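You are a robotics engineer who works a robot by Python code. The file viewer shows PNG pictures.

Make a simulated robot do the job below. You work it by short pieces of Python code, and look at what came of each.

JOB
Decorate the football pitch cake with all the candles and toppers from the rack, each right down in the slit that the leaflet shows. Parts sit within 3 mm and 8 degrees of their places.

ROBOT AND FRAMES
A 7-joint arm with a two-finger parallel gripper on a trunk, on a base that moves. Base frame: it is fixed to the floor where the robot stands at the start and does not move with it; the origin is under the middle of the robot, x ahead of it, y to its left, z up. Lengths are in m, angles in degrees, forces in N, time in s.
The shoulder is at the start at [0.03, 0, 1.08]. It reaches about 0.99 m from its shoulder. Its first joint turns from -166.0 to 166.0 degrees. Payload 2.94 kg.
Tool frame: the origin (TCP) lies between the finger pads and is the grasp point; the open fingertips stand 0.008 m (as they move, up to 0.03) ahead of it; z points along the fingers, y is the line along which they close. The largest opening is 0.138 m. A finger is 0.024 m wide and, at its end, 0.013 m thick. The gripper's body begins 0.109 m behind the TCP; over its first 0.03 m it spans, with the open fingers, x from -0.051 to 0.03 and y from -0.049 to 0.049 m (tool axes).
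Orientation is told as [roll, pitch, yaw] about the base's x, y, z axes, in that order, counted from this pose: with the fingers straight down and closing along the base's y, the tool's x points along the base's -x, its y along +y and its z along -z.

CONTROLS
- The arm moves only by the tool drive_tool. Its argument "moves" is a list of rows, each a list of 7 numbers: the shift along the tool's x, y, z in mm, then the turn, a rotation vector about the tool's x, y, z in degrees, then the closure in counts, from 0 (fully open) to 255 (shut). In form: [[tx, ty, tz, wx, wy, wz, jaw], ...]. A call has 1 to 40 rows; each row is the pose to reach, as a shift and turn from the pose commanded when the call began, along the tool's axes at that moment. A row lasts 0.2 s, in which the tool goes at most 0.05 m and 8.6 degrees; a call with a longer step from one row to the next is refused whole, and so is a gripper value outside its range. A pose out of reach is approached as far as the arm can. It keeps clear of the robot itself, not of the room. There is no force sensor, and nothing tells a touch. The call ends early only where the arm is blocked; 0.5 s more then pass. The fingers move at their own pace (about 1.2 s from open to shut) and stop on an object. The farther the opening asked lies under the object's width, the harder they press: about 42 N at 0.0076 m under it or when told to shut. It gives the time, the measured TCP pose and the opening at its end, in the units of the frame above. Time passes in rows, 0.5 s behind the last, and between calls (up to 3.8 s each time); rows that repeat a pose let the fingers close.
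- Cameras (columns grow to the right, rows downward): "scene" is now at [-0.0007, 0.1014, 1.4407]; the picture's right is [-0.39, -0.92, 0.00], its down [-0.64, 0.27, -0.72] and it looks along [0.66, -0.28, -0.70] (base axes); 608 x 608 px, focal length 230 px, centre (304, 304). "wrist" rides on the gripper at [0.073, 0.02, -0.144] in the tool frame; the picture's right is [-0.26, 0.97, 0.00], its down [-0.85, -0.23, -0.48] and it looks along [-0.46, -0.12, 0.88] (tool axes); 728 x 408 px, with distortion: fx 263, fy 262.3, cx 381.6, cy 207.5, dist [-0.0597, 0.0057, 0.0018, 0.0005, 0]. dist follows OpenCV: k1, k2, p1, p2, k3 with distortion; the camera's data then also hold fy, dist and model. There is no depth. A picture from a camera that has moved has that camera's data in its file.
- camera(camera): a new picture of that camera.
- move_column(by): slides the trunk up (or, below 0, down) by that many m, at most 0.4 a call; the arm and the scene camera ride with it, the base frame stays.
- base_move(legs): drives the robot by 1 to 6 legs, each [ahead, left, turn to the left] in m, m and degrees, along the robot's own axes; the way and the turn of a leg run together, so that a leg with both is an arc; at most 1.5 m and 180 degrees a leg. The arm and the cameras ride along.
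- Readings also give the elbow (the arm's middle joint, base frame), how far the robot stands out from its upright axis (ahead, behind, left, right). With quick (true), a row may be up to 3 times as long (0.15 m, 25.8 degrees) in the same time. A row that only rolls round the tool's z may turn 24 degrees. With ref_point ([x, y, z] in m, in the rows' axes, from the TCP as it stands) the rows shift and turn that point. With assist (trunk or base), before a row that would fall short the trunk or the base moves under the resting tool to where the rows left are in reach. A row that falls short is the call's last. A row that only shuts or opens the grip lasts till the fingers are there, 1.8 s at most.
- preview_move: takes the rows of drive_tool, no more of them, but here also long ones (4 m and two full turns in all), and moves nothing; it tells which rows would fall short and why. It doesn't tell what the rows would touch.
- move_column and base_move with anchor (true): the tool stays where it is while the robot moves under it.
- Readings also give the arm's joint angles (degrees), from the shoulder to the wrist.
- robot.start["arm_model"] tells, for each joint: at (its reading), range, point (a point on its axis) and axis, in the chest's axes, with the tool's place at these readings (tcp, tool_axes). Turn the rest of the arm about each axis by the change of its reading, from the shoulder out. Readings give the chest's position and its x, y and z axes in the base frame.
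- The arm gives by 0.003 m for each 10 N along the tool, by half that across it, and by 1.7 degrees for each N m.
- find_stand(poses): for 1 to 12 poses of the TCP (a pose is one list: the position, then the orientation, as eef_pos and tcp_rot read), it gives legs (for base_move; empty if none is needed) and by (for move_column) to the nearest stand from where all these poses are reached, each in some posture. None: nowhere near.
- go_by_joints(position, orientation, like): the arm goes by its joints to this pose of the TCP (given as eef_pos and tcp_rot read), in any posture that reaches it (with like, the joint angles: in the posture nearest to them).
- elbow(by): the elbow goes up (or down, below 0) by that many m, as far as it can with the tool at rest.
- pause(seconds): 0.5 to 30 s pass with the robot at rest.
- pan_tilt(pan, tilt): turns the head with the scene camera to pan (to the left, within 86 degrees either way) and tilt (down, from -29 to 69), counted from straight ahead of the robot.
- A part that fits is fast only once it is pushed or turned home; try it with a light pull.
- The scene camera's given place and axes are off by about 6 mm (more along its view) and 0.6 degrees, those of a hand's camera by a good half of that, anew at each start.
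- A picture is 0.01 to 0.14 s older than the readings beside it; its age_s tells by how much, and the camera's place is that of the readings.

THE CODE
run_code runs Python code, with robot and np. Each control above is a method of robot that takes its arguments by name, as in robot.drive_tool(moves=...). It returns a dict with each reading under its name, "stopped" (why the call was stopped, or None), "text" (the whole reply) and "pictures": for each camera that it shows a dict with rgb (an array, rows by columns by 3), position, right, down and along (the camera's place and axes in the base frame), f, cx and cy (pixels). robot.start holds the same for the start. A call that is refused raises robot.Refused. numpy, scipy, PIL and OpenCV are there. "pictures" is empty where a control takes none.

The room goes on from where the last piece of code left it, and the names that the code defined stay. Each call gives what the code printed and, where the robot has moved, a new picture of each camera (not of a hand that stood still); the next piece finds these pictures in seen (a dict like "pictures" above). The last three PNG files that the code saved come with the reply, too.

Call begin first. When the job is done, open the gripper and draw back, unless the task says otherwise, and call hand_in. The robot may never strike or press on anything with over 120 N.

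Request:
begin()

```text
The code runs in /workdir/runs/start0.
time_s: 0.0
eef_pos: [0.3952, -0.0519, 1.0957]
tcp_rot: [-0.2, 0.0, 0.0]
opening: 0.1381
joint angles: [-7.3, -1.4, -15.0, 108.8, -0.4, 72.6, -7.6]
elbow: [0.052, -0.0073, 1.4411]
trunk travel left (down, up): [-0.3, 0.154]
robot x, y, heading: [0.0003, 0.0014, 0.2]
stands out: [0.447, 0.283, 0.283, 0.283]
chest position: [-0.0, -0.0001, 1.0806]
chest axes: [[1.0, 0.0, 0.0], [0.0, 1.0, 0.0], [0.0, 0.0, 1.0]]
head pan, tilt: [-23.0, 44.3]
at 0 s; pictures: scene, wrist
```

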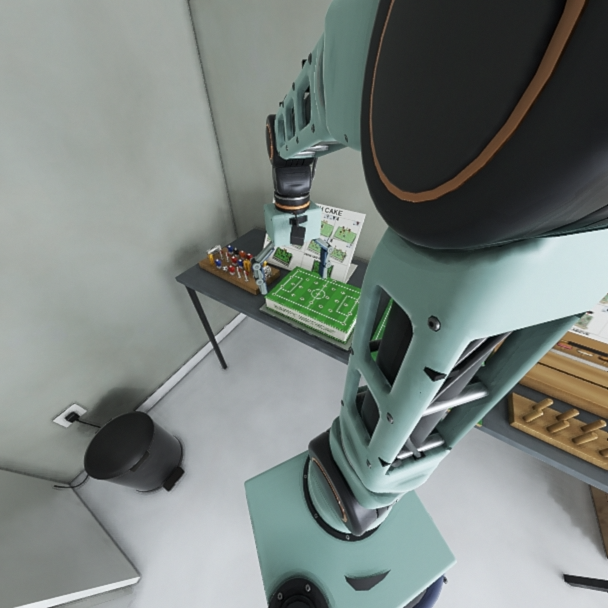

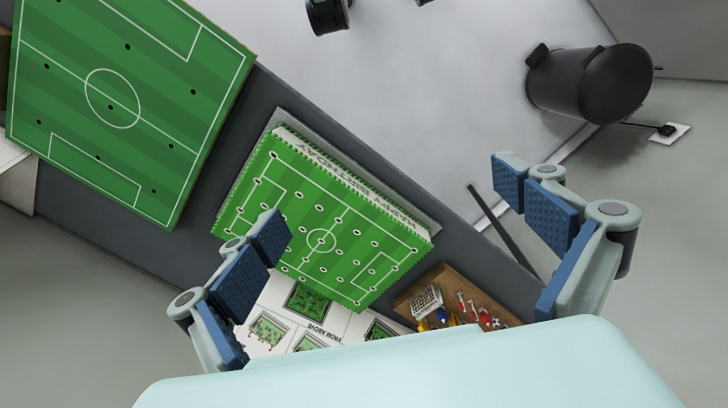

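```python
from PIL import Image
import cv2
s=robot.start
for k,v in s.items():
    if k!='pictures': print(k, v)
for k,p in s['pictures'].items():
    print(k,{a:b for a,b in p.items() if a!='rgb'})
im=s['pictures']['scene']['rgb']
Image.fromarray(im[180:380,170:400]).resize((1150,1000),Image.LANCZOS).save('a.png')
Image.fromarray(s['pictures']['wrist']['rgb']).resize((1456,816),Image.LANCZOS).save('b.png')
```

```text
stopped None
text time_s: 0.0
eef_pos: [0.3952, -0.0519, 1.0957]
tcp_rot: [-0.2, 0.0, 0.0]
opening: 0.1381
joint angles: [-7.3, -1.4, -15.0, 108.8, -0.4, 72.6, -7.6]
elbow: [0.052, -0.0073, 1.4411]
trunk travel left (down, up): [-0.3, 0.154]
robot x, y, heading: [0.0003, 0.0014, 0.2]
stands out: [0.447, 0.283, 0.283, 0.283]
chest position: [-0.0, -0.0001, 1.0806]
chest axes: [[1.0, 0.0, 0.0], [0.0, 1.0, 0.0], [0.0, 0.0, 1.0]]
head pan, tilt: [-23.0, 44.3]
time_s 0.0
eef_pos [0.3952, -0.0519, 1.0957]
tcp_rot [-0.2, 0.0, 0.0]
opening 0.1381
joint angles [-7.3, -1.4, -15.0, 108.8, -0.4, 72.6, -7.6]
elbow [0.052, -0.0073, 1.4411]
trunk travel left (down, up) [-0.3, 0.154]
robot x, y, heading [0.0003, 0.0014, 0.2]
stands out [0.447, 0.283, 0.283, 0.283]
chest position [-0.0, -0.0001, 1.0806]
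chest axes [[1.0, 0.0, 0.0], [0.0, 1.0, 0.0], [0.0, 0.0, 1.0]]
head pan, tilt [-23.0, 44.3]
arm_model {'at': [-7.34, -1.43, -15.05, 108.8, -0.45, 72.56, -7.56], 'range': [[-164.0, 164.0], [-84.0, 118.0], [-147.0, 147.0], [2.0, 147.0], [-164.0, 164.0], [-115.0, 115.0], [-172.0, 172.0]], 'point': [[0.03, 0.0, -0.14], [0.03, 0.0, 0.0], [0.0273, -0.0003, 0.108], [0.055, -0.0057, 0.3607], [0.171, -0.0214, 0.3598], [0.3961, -0.0514, 0.2886], [0.3961, -0.0515, 0.2186]], 'axis': [[0.0, 0.0, -1.0], [-0.1278, 0.9918, 0.0], [-0.0248, -0.0032, 0.9997], [0.134, 0.991, 0.0065], [0.9458, -0.1259, -0.2993], [0.1317, 0.9913, -0.001], [0.0002, -0.001, -1.0]], 'slides': [False, False, False, False, False, False, False], 'tcp': [0.3962, -0.0517, 0.0166], 'tool_axes': [[-1.0, 0.0001, -0.0002], [0.0001, 1.0, -0.001], [0.0002, -0.001, -1.0]]}
scene {'position': array([-7.0000e-04,  1.0140e-01,  1.4407e+00]), 'right': array([-0.3904, -0.9206,  0.    ]), 'down': array([-0.6426,  0.2725, -0.7161]), 'along': array([ 0.6592, -0.2796, -0.698 ]), 'f': 230.2, 'cx': 304.0, 'cy': 304.0, 'age_s': 0.048}
wrist {'position': array([ 0.3235, -0.0317,  1.2398]), 'right': array([ 0.2621,  0.965 , -0.0013]), 'down': array([ 0.8487, -0.2298,  0.4763]), 'along': array([ 0.4594, -0.1259, -0.8793]), 'f': 263.0, 'cx': 381.6, 'cy': 207.5, 'fy': 262.3, 'dist': array([-0.0597,  0.0057,  0.0018,  0.0005,  0.    ]), 'model': 'radial', 'age_s': 0.036}
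at 0 s; pictures: a.png, b.png
```

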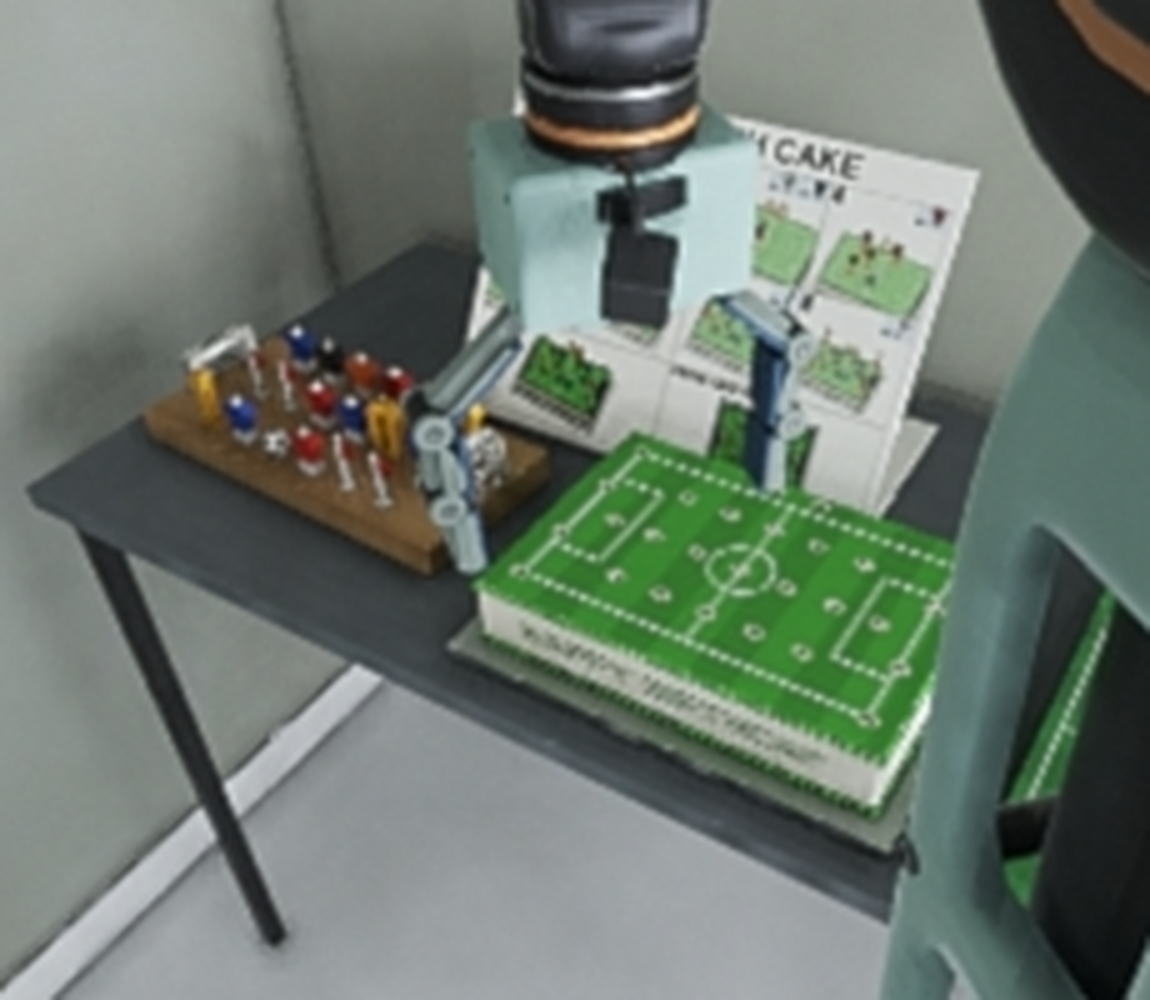

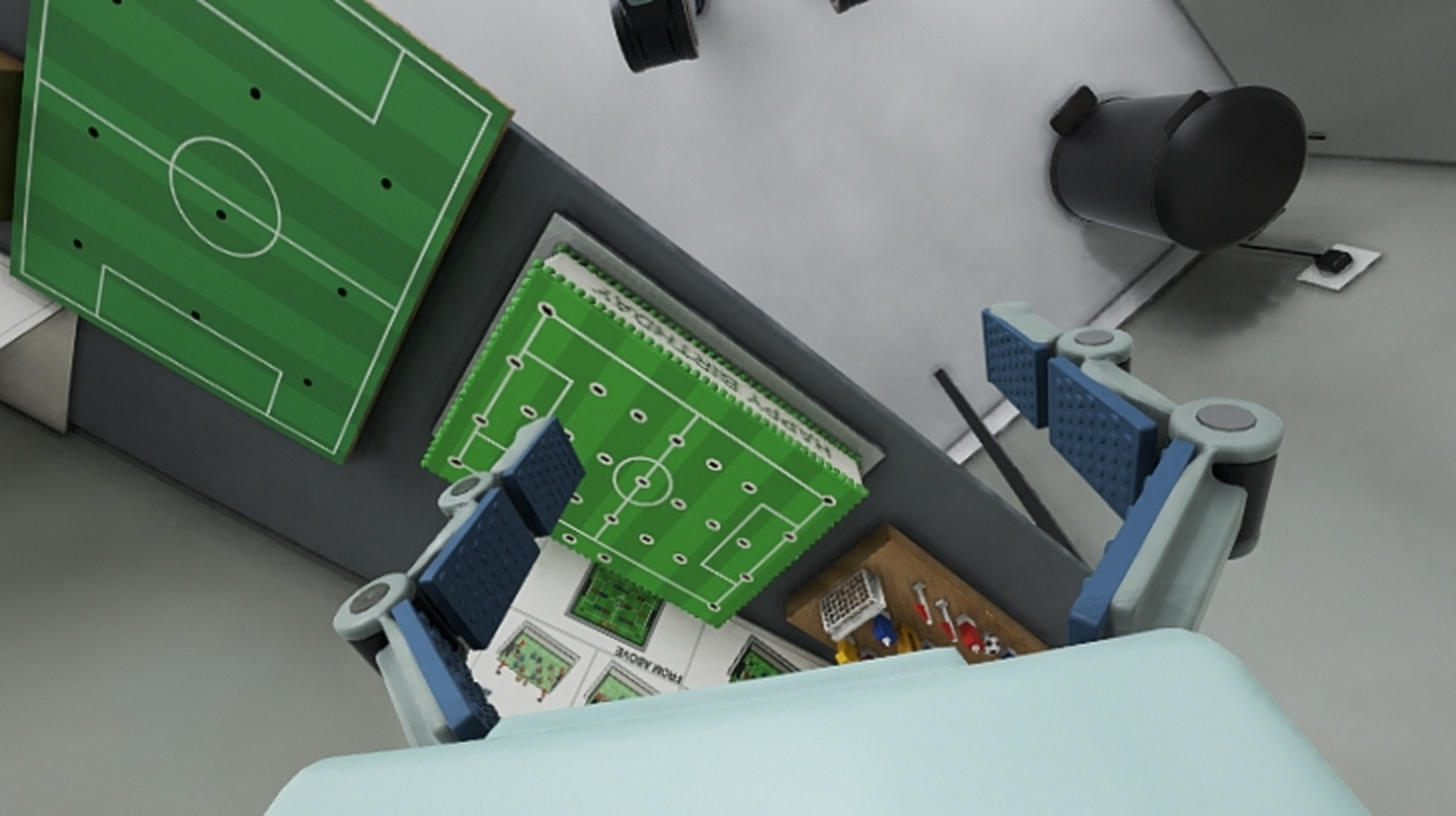

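```python
open('/workdir/runs/start0/h.py','w').write('''
import numpy as np, cv2
from PIL import Image, ImageDraw
from scipy.spatial.transform import Rotation as Rot
R0=np.diag([-1.,1,-1])
def rpy2R(r): return Rot.from_euler('xyz',r,degrees=True).as_matrix()@R0
def R2rpy(R): return Rot.from_matrix(R@R0.T).as_euler('xyz',degrees=True)
def camR(p):
    M=np.array([p['right'],p['down'],p['along']],float).T
    u,s,vt=np.linalg.svd(M); return u@vt
def KD(p):
    K=np.array([[p['f'],0,p['cx']],[0,p.get('fy',p['f']),p['cy']],[0,0,1.]])
    return K,np.array(p.get('dist',np.zeros(5)),float)
def ray(p,uv):
    K,D=KD(p)
    n=cv2.undistortPointsIter(np.array(uv,float).reshape(-1,1,2),K,D,None,None,(3,50,1e-9)).reshape(-1,2)
    d=np.c_[n,np.ones(len(n))]@camR(p).T
    d/=np.linalg.norm(d,axis=1)[:,None]
    return d[0] if np.ndim(uv)==1 else d
def proj(p,X):
    K,D=KD(p)
    Xc=(np.array(X,float).reshape(-1,3)-p['position'])@camR(p)
    x=Xc[:,0]/Xc[:,2]; y=Xc[:,1]/Xc[:,2]; r2=x*x+y*y
    k=1+D[0]*r2+D[1]*r2*r2+D[4]*r2**3
    xd=x*k+2*D[2]*x*y+D[3]*(r2+2*x*x); yd=y*k+D[2]*(r2+2*y*y)+2*D[3]*x*y
    uv=np.c_[K[0,0]*xd+K[0,2],K[1,1]*yd+K[1,2]]
    return uv[0] if np.ndim(X)==1 else uv
def onz(p,uv,z):
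    d=ray(p,uv); o=np.array(p['position'])
    return o+d*((z-o[2])/d[...,2])[...,None] if np.ndim(uv)>1 else o+d*(z-o[2])/d[2]
def tri(obs):
    A=np.zeros((3,3));b=np.zeros(3)
    for p,uv in obs:
        d=ray(p,uv);M=np.eye(3)-np.outer(d,d);A+=M;b+=M@p['position']
    X=np.linalg.solve(A,b)
    return X,[round(float(np.linalg.norm(proj(p,X)-uv)),2) for p,uv in obs]
''')
exec(open('/workdir/runs/start0/h.py').read())
np.set_printoptions(precision=4,suppress=True,linewidth=160)
S=robot.start['pictures']['scene'];W=robot.start['pictures']['wrist']
def sc(x,y): return (170+x/5-.5,180+y/5-.5)
for n,a,b in [('FL',sc(520,572),(828/2,500/2)),('FR',sc(868,718),(546/2,310/2)),('BL',sc(641,454),(714/2,606/2)),('C',sc(740,570),(643/2,482/2)),('rack',sc(430,545),(890/2,524/2)),('board',sc(448,648),(884/2,455/2))]:
    print(n,tri([(S,a),(W,b)]))
```

```text
FL (array([ 0.6059, -0.0449,  0.8874]), [2.21, 4.73])
FR (array([ 0.3852, -0.1969,  0.8999]), [0.92, 2.2])
BL (array([ 0.636 , -0.1509,  0.9456]), [1.82, 4.15])
C (array([ 0.523 , -0.1752,  0.9181]), [1.27, 2.97])
rack (array([0.6531, 0.0049, 0.8869]), [3.68, 7.82])
board (array([0.6243, 0.0139, 0.8148]), [2.02, 4.0])
at 0 s; pictures: none, as the robot has not moved
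```

```python
for n,uv in [('bin',(150,470)),('binL',(110,480)),('binR',(183,478)),('leg',(225,368)),('wall1',(243,317)),('wall2',(140,410)),('rightfoot',(565,580))]:
    print(n,onz(S,uv,0))
for n,uv in [('tabL',(176,278)),('tabE',(345,360)),('tabR',(600,486))]:
    print(n,onz(S,uv,0.8))
ims=[]
for pan,tilt in [(40,55),(-80,55)]:
    r=robot.pan_tilt(pan=pan,tilt=tilt)
    p=robot.camera(camera='scene')['pictures']['scene']
    ims.append(p)
Image.fromarray(np.hstack([p['rgb'] for p in ims])).save('a.png')
print(r['text'])
```

```text
bin [0.5415 0.7335 0.    ]
binL [0.5741 0.9164 0.    ]
binR [0.4396 0.5784 0.    ]
leg [0.9863 0.2814 0.    ]
wall1 [ 1.4165  0.0619 -0.    ]
wall2 [0.8985 0.8048 0.    ]
rightfoot [-0.5134 -0.8211  0.    ]
tabL [0.9844 0.3106 0.8   ]
tabE [ 0.3177 -0.1757  0.8   ]
tabR [-0.1785 -0.5311  0.8   ]
time_s: 4.1
eef_pos: [0.3952, -0.0518, 1.0956]
tcp_rot: [-0.2, 0.0, 0.0]
opening: 0.1381
joint angles: [-7.3, -1.4, -15.0, 108.8, -0.4, 72.6, -7.6]
elbow: [0.052, -0.0073, 1.4411]
trunk travel left (down, up): [-0.3, 0.154]
robot x, y, heading: [0.0003, 0.0014, 0.2]
stands out: [0.447, 0.283, 0.283, 0.283]
chest position: [-0.0, -0.0001, 1.0806]
chest axes: [[1.0, 0.0, 0.0], [0.0, 1.0, 0.0], [0.0, 0.0, 1.0]]
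head pan, tilt: [-80.0, 55.1]
at 4 s; pictures: scene, wrist, a.png
```

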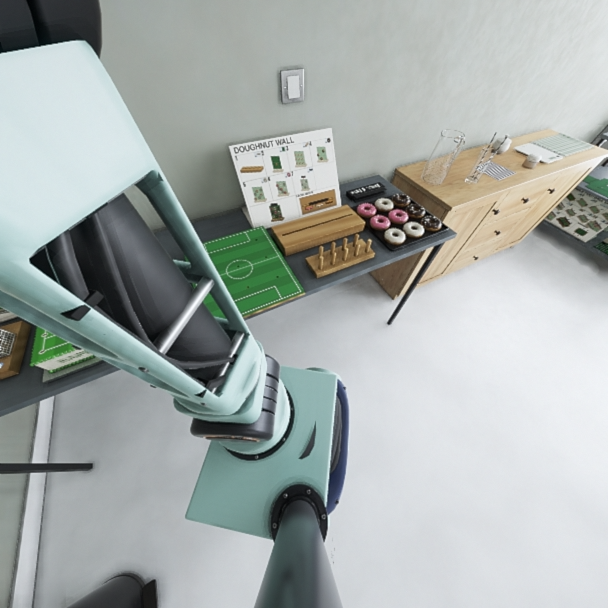

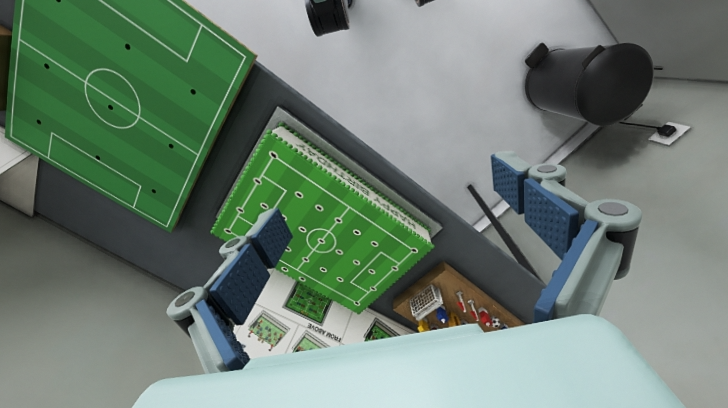

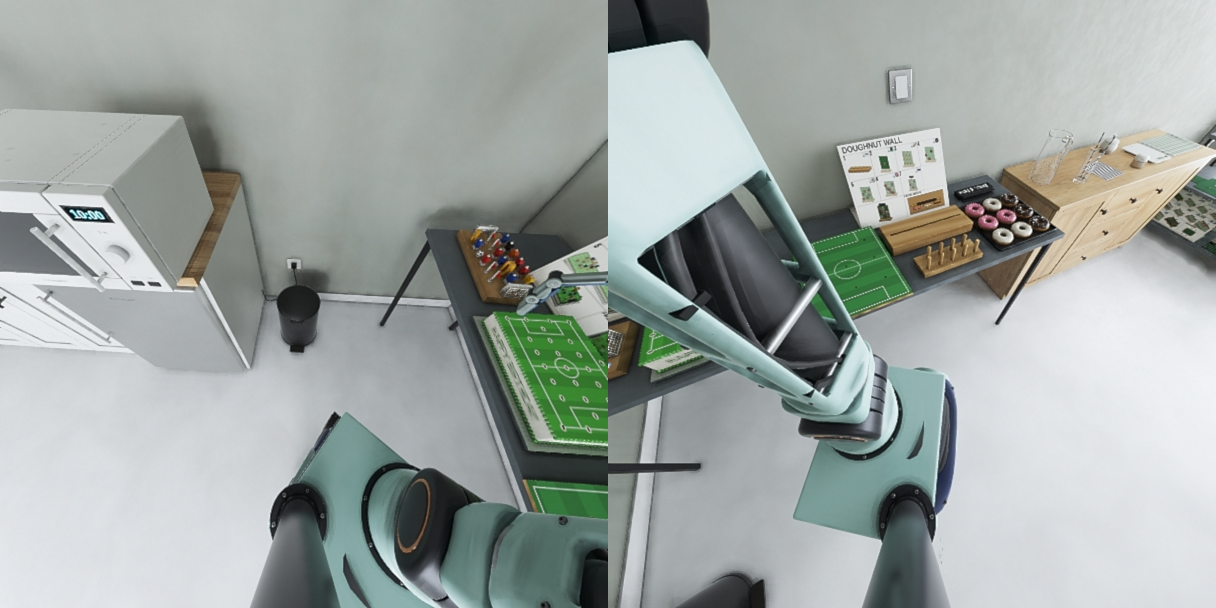

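```python
A=ims[0]
th=np.radians(35.9);U=np.array([np.cos(th),np.sin(th),0]);N=np.array([np.sin(th),-np.cos(th),0])
def un(X): return np.array([X@U,X@N,X[2]])
for n,uv in [('pedal',(297,352)),('binL',(281,332)),('binR',(315,335)),('fridge',(247,370)),('fridge2',(158,370)),('leg',(382,325))]:
    X=onz(A,uv,0);print(n,X,un(X))
X,e=tri([(A,(427,231)),(S,(176,278))]);print(X,e)
for z in (0.75,0.8):
  for n,uv in [('tabL',(427,231)),('tabE',(515,500)),('rack1',(457,233)),('rack2',(483,297)),('board1',(474,318)),('board2',(527,453))]:
    X=onz(A,uv,z);print(n,X,un(X))
```

```text
pedal [0.4151 0.6112 0.    ] [ 0.6947 -0.2517  0.    ]
binL [0.4553 0.7939 0.    ] [ 0.8343 -0.3761  0.    ]
binR [0.5893 0.5981 0.    ] [ 0.8281 -0.1389  0.    ]
fridge [0.1217 0.773  0.    ] [ 0.5518 -0.5548  0.    ]
fridge2 [-0.2386  1.2019  0.    ] [ 0.5114 -1.1135  0.    ]
leg [0.9574 0.2831 0.    ] [0.9416 0.3321 0.    ]
[0.9901 0.3132 0.7818] [3.11, 2.75]
tabL [1.0166 0.3175 0.75  ] [1.0097 0.339  0.75  ]
tabE [ 0.2328 -0.2207  0.75  ] [0.0592 0.3153 0.75  ]
rack1 [1.0909 0.2068 0.75  ] [1.0049 0.4722 0.75  ]
rack2 [0.7842 0.0059 0.75  ] [0.6387 0.455  0.75  ]
board1 [0.6697 0.0024 0.75  ] [0.5439 0.3907 0.75  ]
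board2 [ 0.3496 -0.222   0.75  ] [0.1531 0.3848 0.75  ]
tabL [0.9397 0.3076 0.8   ] [0.9416 0.3019 0.8   ]
tabE [ 0.214  -0.1908  0.8   ] [0.0615 0.28   0.8   ]
rack1 [1.0085 0.2051 0.8   ] [0.9372 0.4252 0.8   ]
rack2 [0.7245 0.0191 0.8   ] [0.5981 0.4094 0.8   ]
board1 [0.6185 0.0158 0.8   ] [0.5103 0.3498 0.8   ]
board2 [ 0.3221 -0.1919  0.8   ] [0.1484 0.3444 0.8   ]
at 4 s; pictures: none, as the robot has not moved
```

```python
import pickle
open('h2.py','w').write('''
st={'r':None,'jaw':0}
def upd(r):
    st['r']=r
    if r.get('stopped'): print('STOPPED',r['stopped'])
    return r
def pose(r=None):
    r=r or st['r']; return np.array(r['eef_pos'],float),rpy2R(r['tcp_rot'])
def rows_to(pts,jaw=None,step=0.03,astep=6,p0=None,Rs=None):
    if p0 is None: p0,Rs=pose()
    if jaw is None: jaw=st['jaw']
    rows=[];pa,Ra=p0,Rs
    for pb,Rb in pts:
        pb=np.array(pb,float)
        rv=Rot.from_matrix(Ra.T@Rb).as_rotvec()
        n=int(max(1,np.ceil(max(np.linalg.norm(pb-pa)/step,np.degrees(np.linalg.norm(rv))/astep))))
        for i in range(1,n+1):
            t=i/n;p=pa+(pb-pa)*t;R=Ra@Rot.from_rotvec(rv*t).as_matrix()
            rows.append([*(Rs.T@(p-p0)*1000),*Rot.from_matrix(Rs.T@R).as_rotvec(degrees=True),jaw])
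        pa,Ra=pb,Rb
    return [[float(x) for x in r] for r in rows]
def go(p,R=None,jaw=None,step=0.03,astep=6,hold=1):
    if R is None: R=pose()[1]
    if jaw is not None: st['jaw']=jaw
    while True:
        rows=rows_to([(p,R)],None,step,astep)
        if len(rows)+hold<=40:
            return upd(robot.drive_tool(moves=rows+[rows[-1]]*hold))
        r=upd(robot.drive_tool(moves=rows[:min(len(rows)-2,36)]))
        if r['stopped']: return r
def brief(r=None):
    r=r or st['r'];print(r['time_s'],r['eef_pos'],r['tcp_rot'],r['opening'],r['joint angles'])
def shot(cam='wrist'):
    r=robot.camera(camera=cam);p=dict(r['pictures'][cam])
    rr=r if 'eef_pos' in r else st['r']
    p['tp'],p['tR']=pose(rr);p['q']=rr['joint angles'];p['open']=rr['opening']
    return p
def show(p,name='a.png',box=None,k=2,rot=False):
    im=p['rgb'] if isinstance(p,dict) else p
    if box is not None: im=im[max(0,box[1]):box[3],max(0,box[0]):box[2]]
    if rot: im=im[::-1,::-1]
    im=cv2.resize(np.ascontiguousarray(im),None,fx=k,fy=k,interpolation=cv2.INTER_CUBIC)
    if name: Image.fromarray(im).save(name)
    return im
''')
exec(open('h2.py').read())
upd(robot.pause(seconds=0.5))
r=robot.camera(camera='wrist');print(r.keys());print(r['text'])
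print(onz(W,(328,35),0.0),onz(W,(425,5),0.0))
r=go([0.40,-0.0,1.15],rpy2R([0,30,0]));brief()
print(r.keys())
```

```text
dict_keys(['stopped', 'text', 'taken', 'pictures'])
taken
[ 0.1453 -0.21    0.    ] [0.1472 0.1891 0.    ]
6.5 [0.4002, 0.0008, 1.152] [-0.1, 30.2, 0.1] 0.1381 [-9.0, 20.4, -12.4, 78.7, 2.6, 111.4, -3.4]
dict_keys(['stopped', 'text', 'time_s', 'eef_pos', 'tcp_rot', 'opening', 'joint angles', 'elbow', "joints allow a turn about the tool's z of", 'trunk travel left (down, up)', 'robot x, y, heading', 'stands out', 'chest position', 'chest axes', 'head pan, tilt', 'pictures'])
at 6 s; pictures: scene, wrist
```

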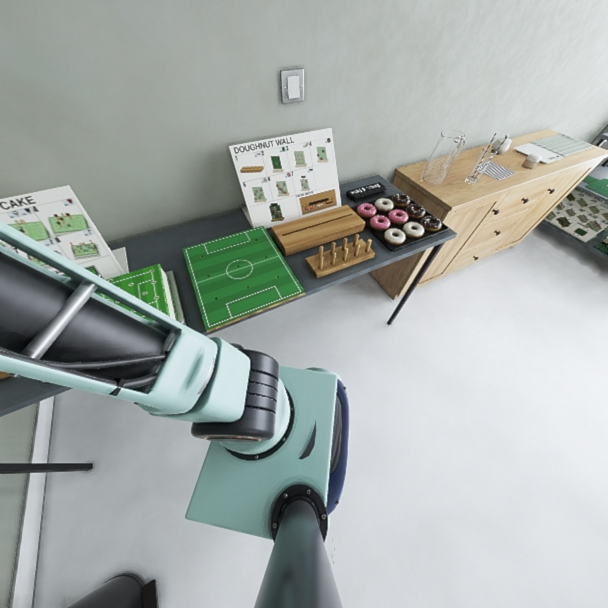

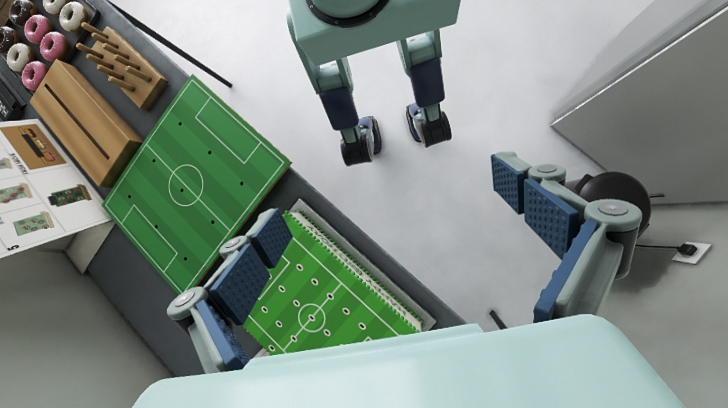

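```python
P=seen['wrist']
for uv in [(425,147),(452,138),(345,165),(371,160),(407,108),(382,125)]: print(uv,onz(P,uv,0.05))
go([0.38,-0.0,1.15],rpy2R([0,10,0]))
r=upd(robot.base_move(legs=[[0,0,-54.3],[0.0,0.36,0]]));print(r['text'])
upd(robot.pan_tilt(pan=80,tilt=68))
```

```text
(425, 147) [0.1208 0.1321 0.05  ]
(452, 138) [0.1108 0.2649 0.05  ]
(345, 165) [ 0.1071 -0.2674  0.05  ]
(371, 160) [ 0.1161 -0.1353  0.05  ]
(407, 108) [-0.0883  0.094   0.05  ]
(382, 125) [-0.039  -0.0432  0.05  ]
time_s: 13.9
eef_pos: [0.5101, -0.1055, 1.1492]
tcp_rot: [0.1, 10.0, -54.8]
opening: 0.1381
joint angles: [-11.2, 2.0, -11.8, 97.1, 0.5, 90.8, -0.8]
elbow: [0.3387, 0.1452, 1.4382]
trunk travel left (down, up): [-0.3, 0.154]
robot x, y, heading: [0.291, 0.2057, -54.5]
stands out: [0.469, 0.283, 0.283, 0.283]
chest position: [0.2928, 0.2058, 1.0805]
chest axes: [[0.5763, -0.8172, 0.0], [0.8172, 0.5763, 0.0002], [-0.0001, -0.0001, 1.0]]
head pan, tilt: [-80.0, 55.1]
at 17 s; pictures: scene, wrist
```

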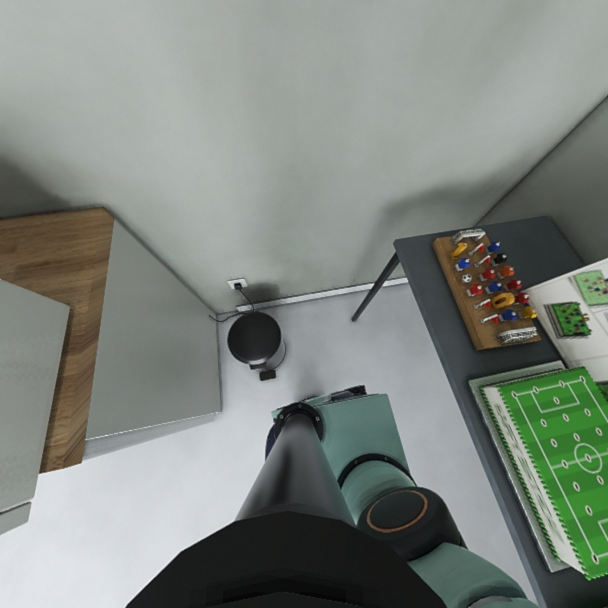

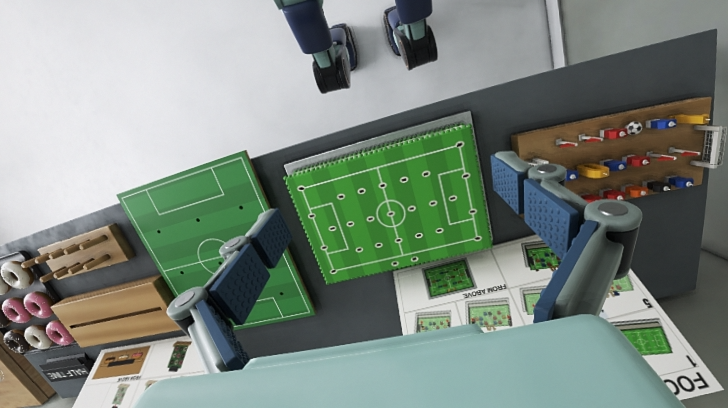

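```python
Sc=seen['scene'];Wr=seen['wrist']
for n,a,b in [('cakeC',(589,458),(391,214)),('cakeFL',(500,393),(459,143)),('ball',(467,279),(634,128)),('blue',(494,247),(682,182)),('tabL',(395,241),(716,30))]:
    X,e=tri([(Sc,a),(Wr,b)]);print(n,X,un(X),e)
print(un(onz(Sc,(268,379),0)),un(onz(Sc,(285,350),0)))
show(Wr,'a.png',k=2,rot=True);
```

```text
cakeC [ 0.5583 -0.2173  0.8402] [0.3248 0.5034 0.8402] [0.15, 0.15]
cakeFL [ 0.626  -0.0543  0.8069] [0.4752 0.411  0.8069] [1.34, 1.8]
ball [0.8991 0.0847 0.8242] [0.778  0.4586 0.8242] [1.57, 2.78]
blue [1.0347 0.0369 0.8365] [0.8598 0.5769 0.8365] [1.92, 3.31]
tabL [0.9834 0.3059 0.7756] [0.976  0.3288 0.7756] [1.56, 3.45]
[ 0.6867 -0.2522  0.    ] [ 0.8353 -0.1286  0.    ]
at 17 s; pictures: a.png
```

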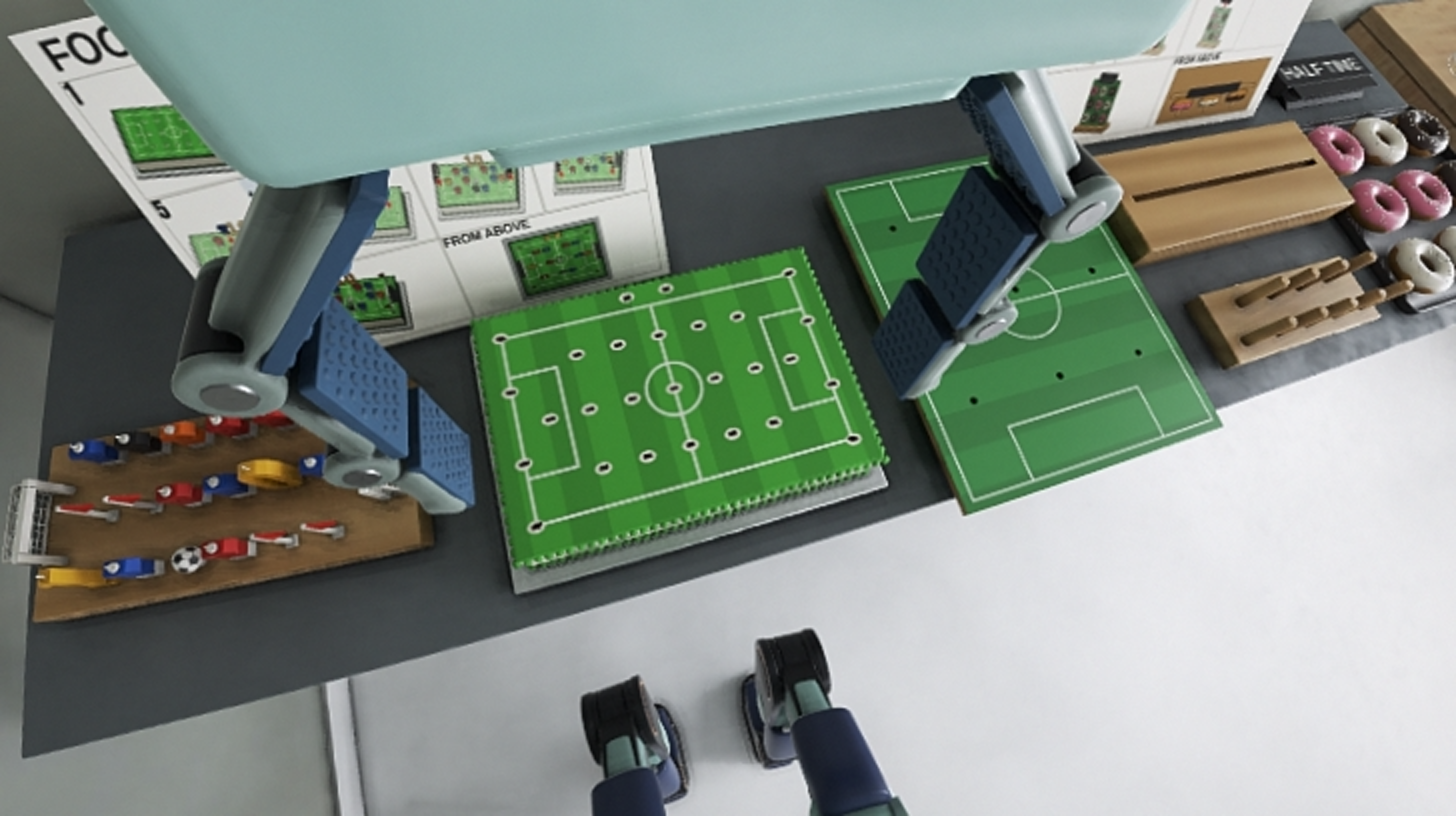

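```python
r=upd(robot.base_move(legs=[[0.06,0.0,0],[0.0,0.18,0]]));print(r['text'])
print(un(np.array([*r['robot x, y, heading'][:2],0])))
upd(robot.pan_tilt(pan=0,tilt=45));
```

```text
STOPPED stopped in leg 2: the robot was blocked (the scanner: something stands in the base's way); the commanded pose is now the measured one
time_s: 23.4
eef_pos: [0.6782, -0.0601, 1.1484]
tcp_rot: [0.3, 9.8, -54.3]
opening: 0.1381
joint angles: [-11.1, 2.0, -11.8, 97.1, 0.5, 90.8, -0.8]
elbow: [0.5048, 0.1907, 1.4398]
trunk travel left (down, up): [-0.3, 0.154]
robot x, y, heading: [0.4563, 0.2475, -54.5]
stands out: [0.469, 0.283, 0.283, 0.283]
chest position: [0.458, 0.2505, 1.0788]
chest axes: [[0.583, -0.8125, 0.0], [0.8125, 0.583, 0.0], [0.0, 0.0, 1.0]]
head pan, tilt: [80.1, 68.0]
stopped in leg 2: the robot was blocked (the scanner: something stands in the base's way); the commanded pose is now the measured one
[0.5147 0.0671 0.    ]
at 25 s; pictures: scene, wrist
```

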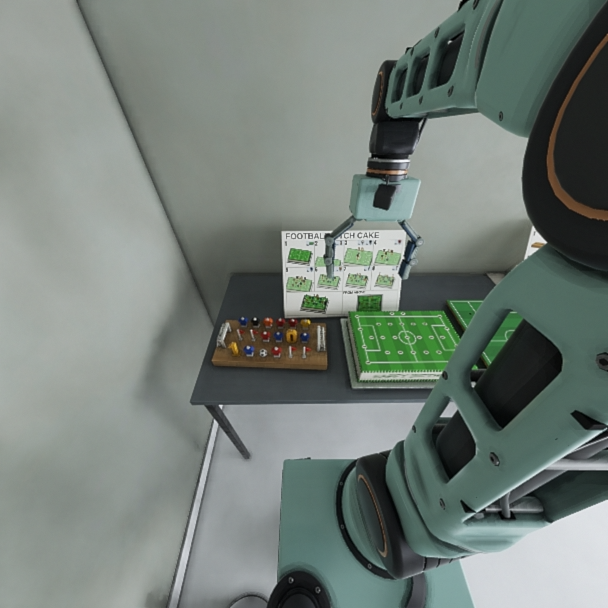

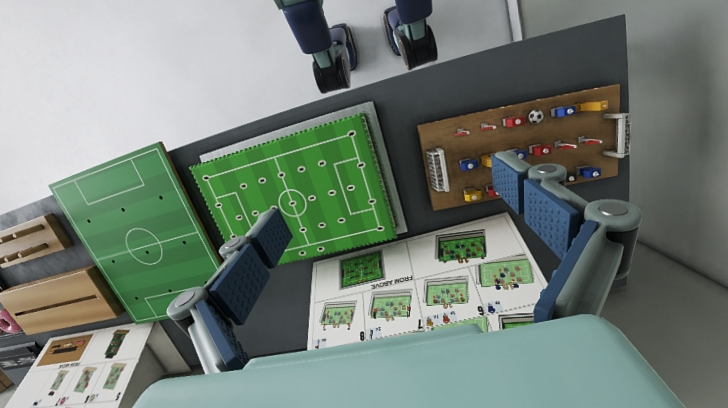

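```python
YAW=-54.1
def Wd(n,u,z): return N*n+U*u+np.array([0,0,z])
def nu(X):
    X=np.array(X,float); return np.stack([X@N,X@U,X[...,2]],-1)
def Rw(pitch=0,yaw=0,roll=0): return rpy2R([roll,pitch,YAW+yaw])
Sc=seen['scene'];Wr=seen['wrist']
for n,a,b in [('leafBL',(284,317),(507,212)),('leafBR',(399,312),(313,262))]:
    X,e=tri([(Sc,a),(Wr,b)]);print(n,nu(X),e)
# camera in tool frame
tp,tR=pose();Cpos=tR.T@(Wr['position']-tp);CR=tR.T@camR(Wr);print(Cpos,CR)
def tool_for_cam(cam,look,upv):
    z=np.array(look,float)-cam;z/=np.linalg.norm(z)
    d=np.array(upv,float);d=d-z*(d@z);d/=np.linalg.norm(d)   # picture 'down' axis
    Rc=np.c_[np.cross(d,z),d,z];Rt=Rc@CR.T
    return cam-Rt@Cpos,Rt
p,R=tool_for_cam(Wd(0.42,0.55,1.13),Wd(0.75,0.55,0.96),[0,0,1]);print(nu(p),R2rpy(R))
print(robot.preview_move(moves=rows_to([(p,R)]))['text'])
```

```text
leafBL [0.6386 0.7197 0.7989] [1.99, 3.91]
leafBR [0.6212 0.3159 0.8506] [0.79, 1.33]
[ 0.0717  0.021  -0.1444] [[-0.2636 -0.8488 -0.4583]
 [ 0.9646 -0.2316 -0.1258]
 [ 0.0007 -0.4752  0.8799]]
[0.5632 0.5487 1.053 ] [-10.1833 -33.0056 -35.7819]
every row is in reach
at 25 s; pictures: scene, wrist
```

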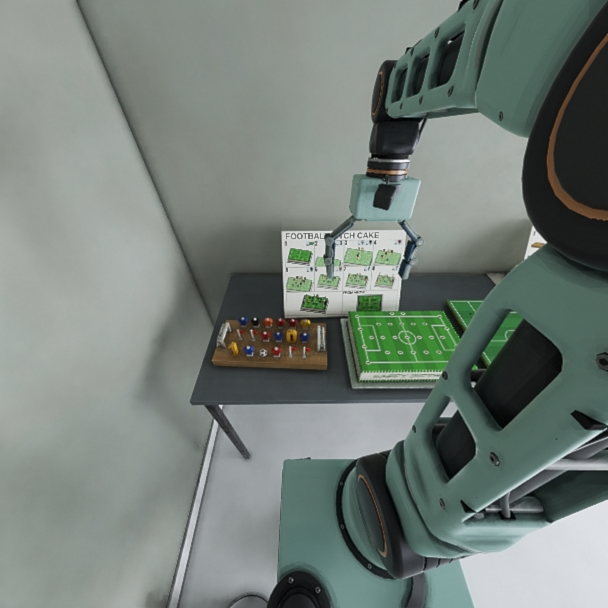

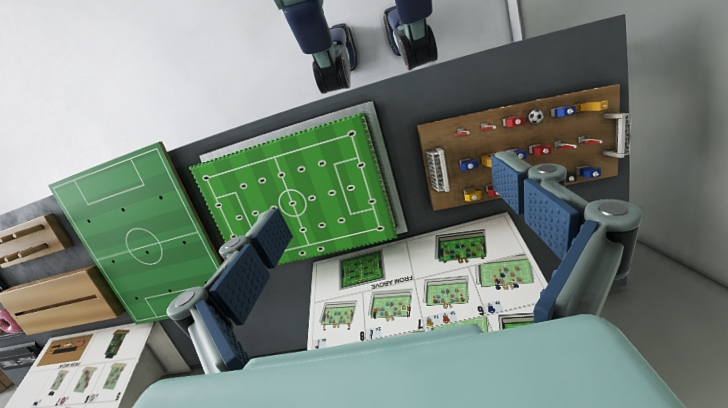

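```python
p,R=tool_for_cam(Wd(0.44,0.53,1.15),Wd(0.75,0.53,1.02),[0,0,1]);print(nu(p),R2rpy(R))
go(p,R);brief()
L0=shot();show(L0,'a.png',k=2,rot=True);
```

```text
[0.5888 0.5287 1.0844] [-11.9607 -37.2693 -34.7582]
27.7 [0.7736, -0.1692, 1.0869] [-11.8, -37.4, -34.8] 0.1381 [-20.0, -5.1, -17.1, 124.5, -7.4, 21.6, -7.2]
at 28 s; pictures: scene, wrist, a.png
```

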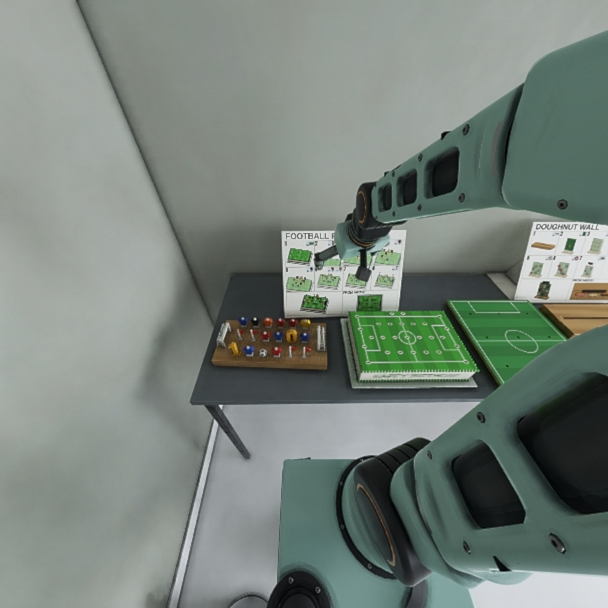

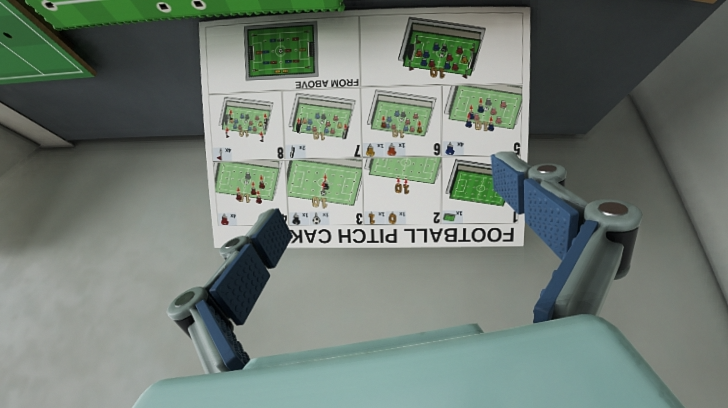

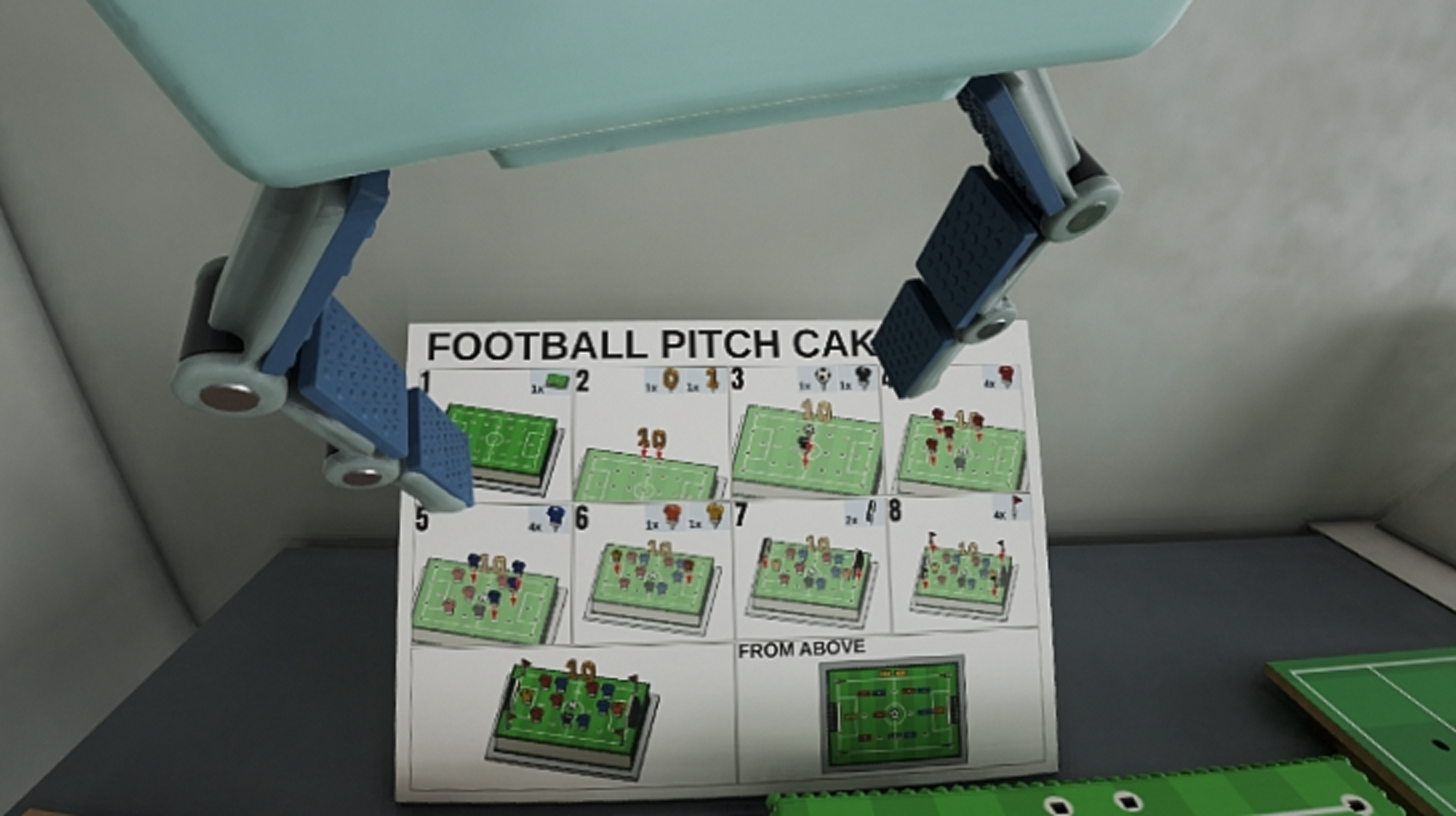

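```python
Sc=seen['scene']
LC={}
for n,obs in [('TL',[(Sc,(282,231)),(L0,(523,246))]),('TR',[(Sc,(406,230)),(L0,(214,247))]),('BL',[(Sc,(284,317)),(L0,(530,7)),(Wr,(507,212))]),('BR',[(L0,(199,21)),(Wr,(313,262))])]:
    X,e=tri(obs);LC[n]=X;print(n,nu(X),e)
```

```text
TL [0.7988 0.7262 1.0614] [0.54, 1.28]
TR [0.7871 0.3057 1.0679] [1.7, 4.4]
BL [0.6384 0.7191 0.7948] [2.66, 4.5, 2.61]
BR [0.6491 0.2857 0.7943] [0.45, 0.21]
at 28 s; pictures: none, as the robot has not moved
```

```python
LT=Wd(0.793,0.722,1.064);LX=Wd(0,-0.425,0);LY=Wd(-0.148,0,-0.272)
LN=np.cross(LY,LX);LN/=np.linalg.norm(LN);print(nu(LN))
def leaf(a,b): return LT+LX*a+LY*b
def rect(p,a0,a1,b0,b1,ppm=5):
    w=int((a1-a0)*425*ppm);h=int((b1-b0)*310*ppm)
    a,b=np.meshgrid(np.linspace(a0,a1,w),np.linspace(b0,b1,h))
    X=LT+a.reshape(-1,1)*LX+b.reshape(-1,1)*LY
    uv=proj(p,X).reshape(h,w,2).astype(np.float32)
    return cv2.remap(p['rgb'],uv[...,0],uv[...,1],cv2.INTER_CUBIC)
LP={}
for key,(a,b) in {'23':(0.5,0.2),'4':(0.8,0.2),'8':(0.8,0.45),'67':(0.5,0.45),'5':(0.2,0.45)}.items():
    c=leaf(a,b);p,R=tool_for_cam(c+LN*0.215,c,[0,0,1]);print(nu(p))
    go(p,R);LP[key]=shot()
brief()
Image.fromarray(rect(LP['23'],0.22,0.78,0.05,0.45,6)).save('a.png')
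Image.fromarray(np.hstack([rect(LP['4'],0.72,1.02,0.05,0.45,6),rect(LP['5'],-0.02,0.28,0.35,0.75,6)[:744]])).save('b.png')
Image.fromarray(rect(LP['67'],0.22,0.78,0.35,0.75,6)).save('c.png')
```

```text
[-0.8784  0.      0.4779]
[0.7159 0.5082 1.0321]
[0.7159 0.3807 1.0321]
[0.6789 0.3807 0.9641]
[0.6789 0.5082 0.9641]
[0.6789 0.6357 0.9641]
35.2 [0.9114, -0.1771, 0.9652] [-10.0, -31.8, -35.8] 0.1381 [-40.7, 24.9, -30.9, 109.7, 13.8, 16.8, -11.9]
at 35 s; pictures: scene, wrist, a.png, b.png, c.png
```

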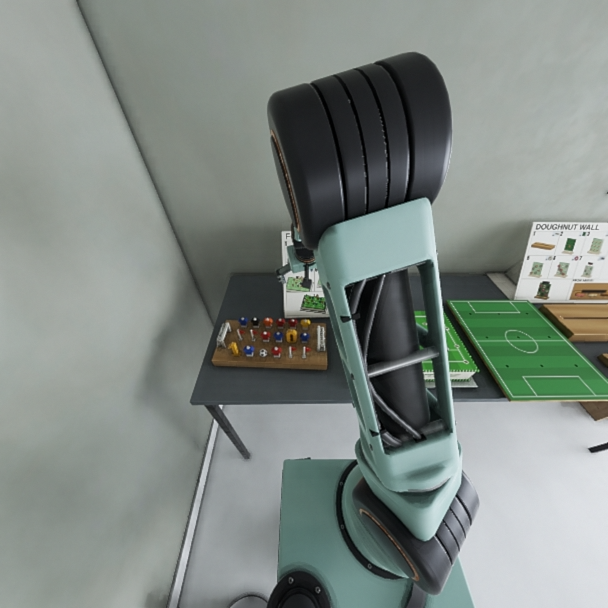

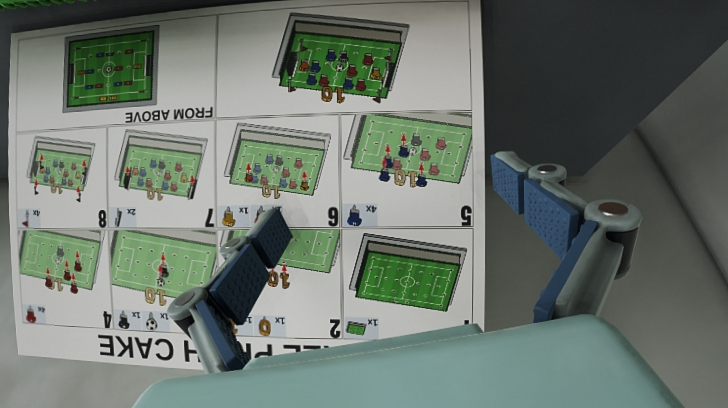

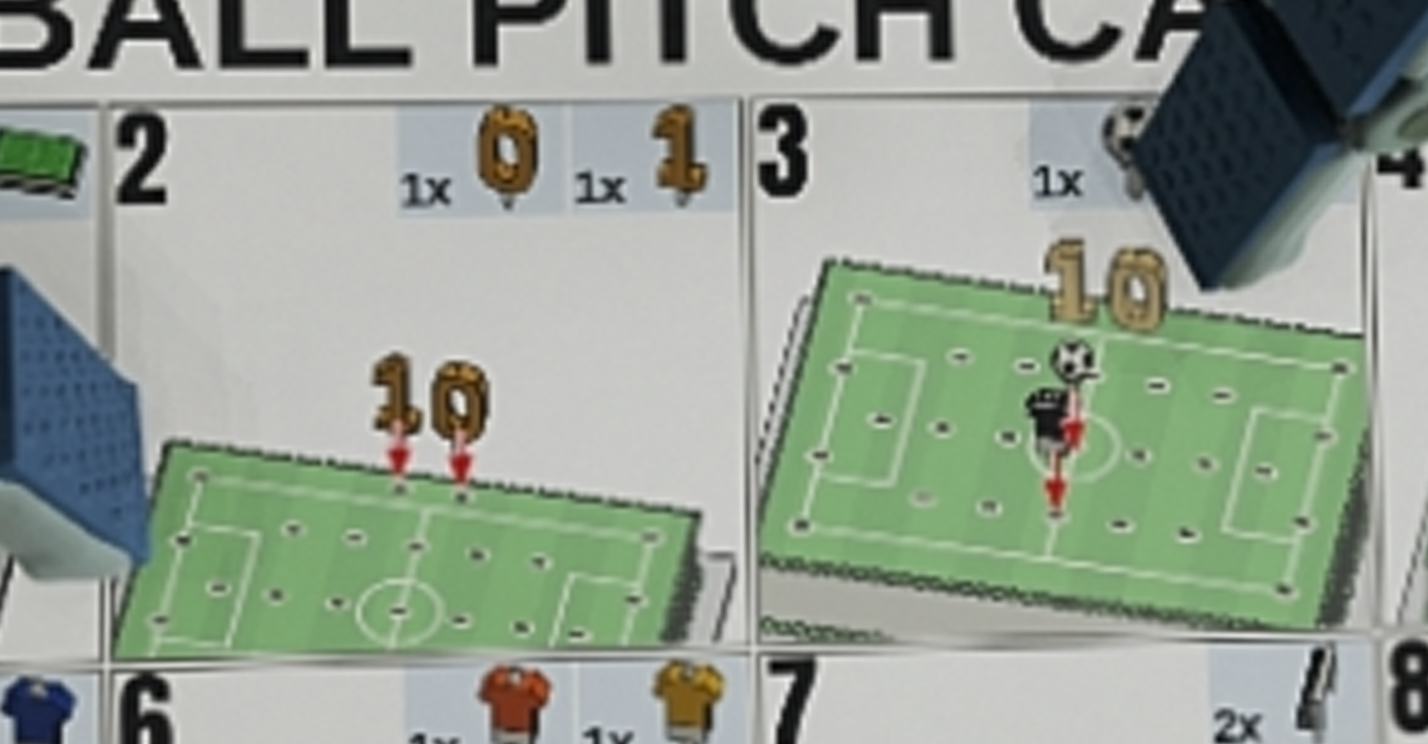

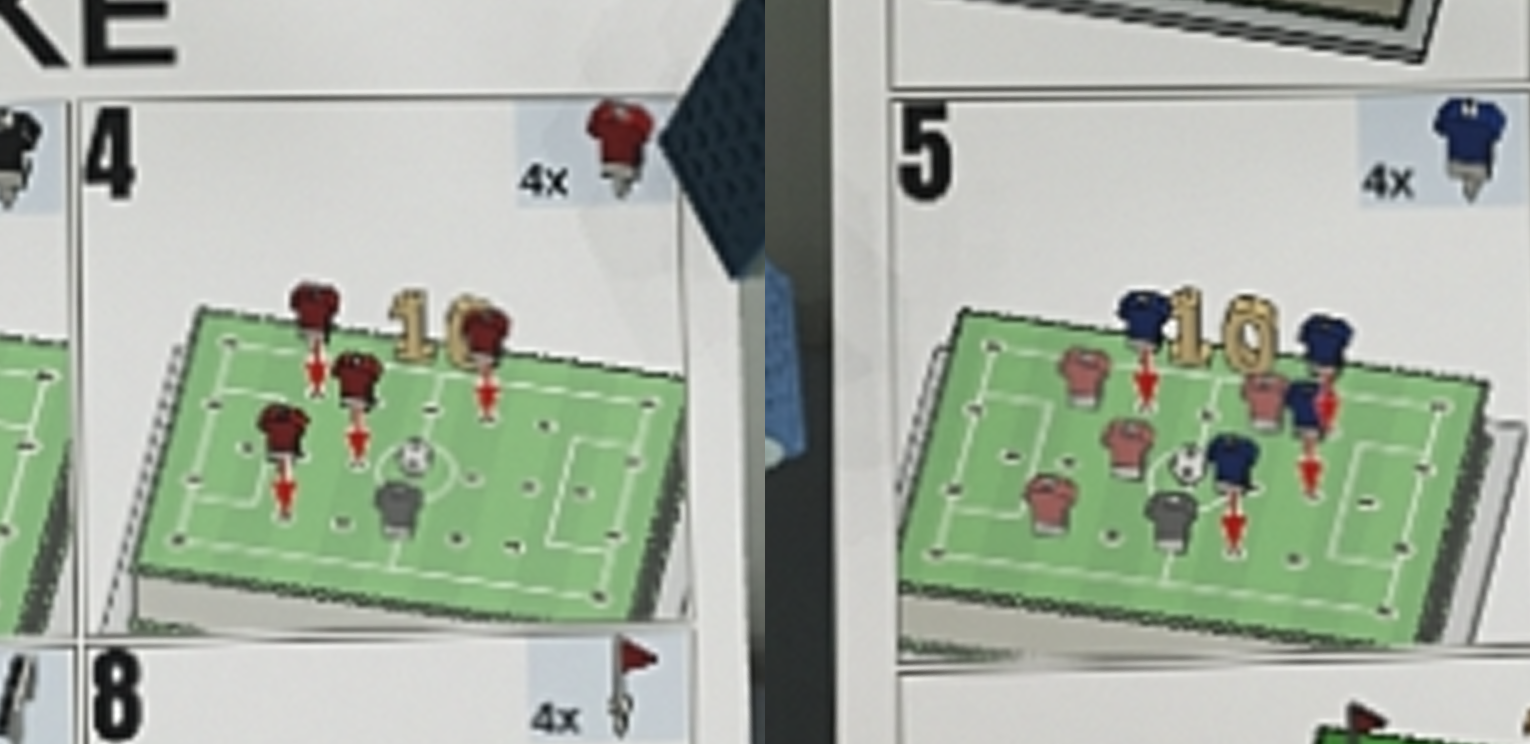

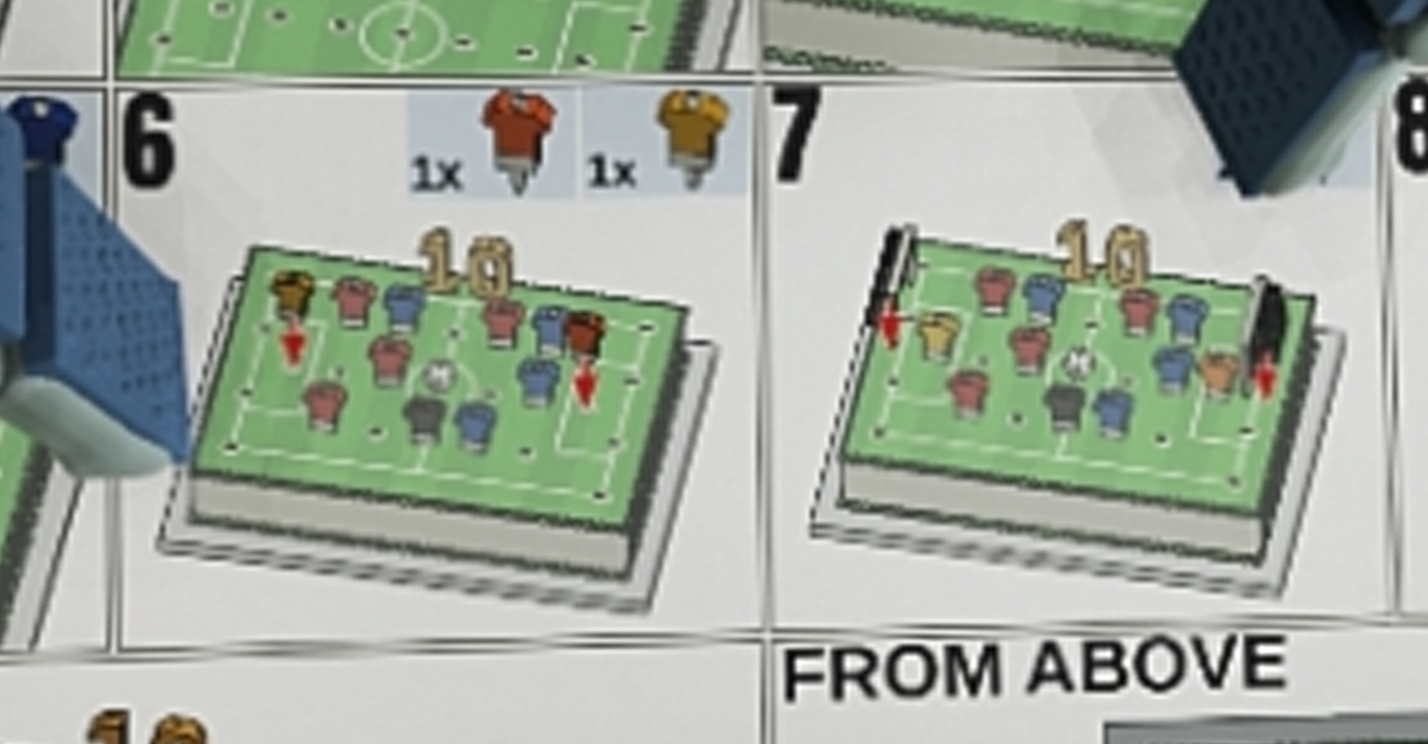

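```python
Image.fromarray(rect(LP['8'],0.70,1.02,0.38,0.72,9)).save('a.png')
Image.fromarray(rect(LP['5'],0.08,0.44,0.66,1.0,9)).save('b.png')
Image.fromarray(rect(LP['8'],0.58,0.92,0.68,1.0,9)).save('c.png')
```

```text
at 35 s; pictures: a.png, b.png, c.png
```

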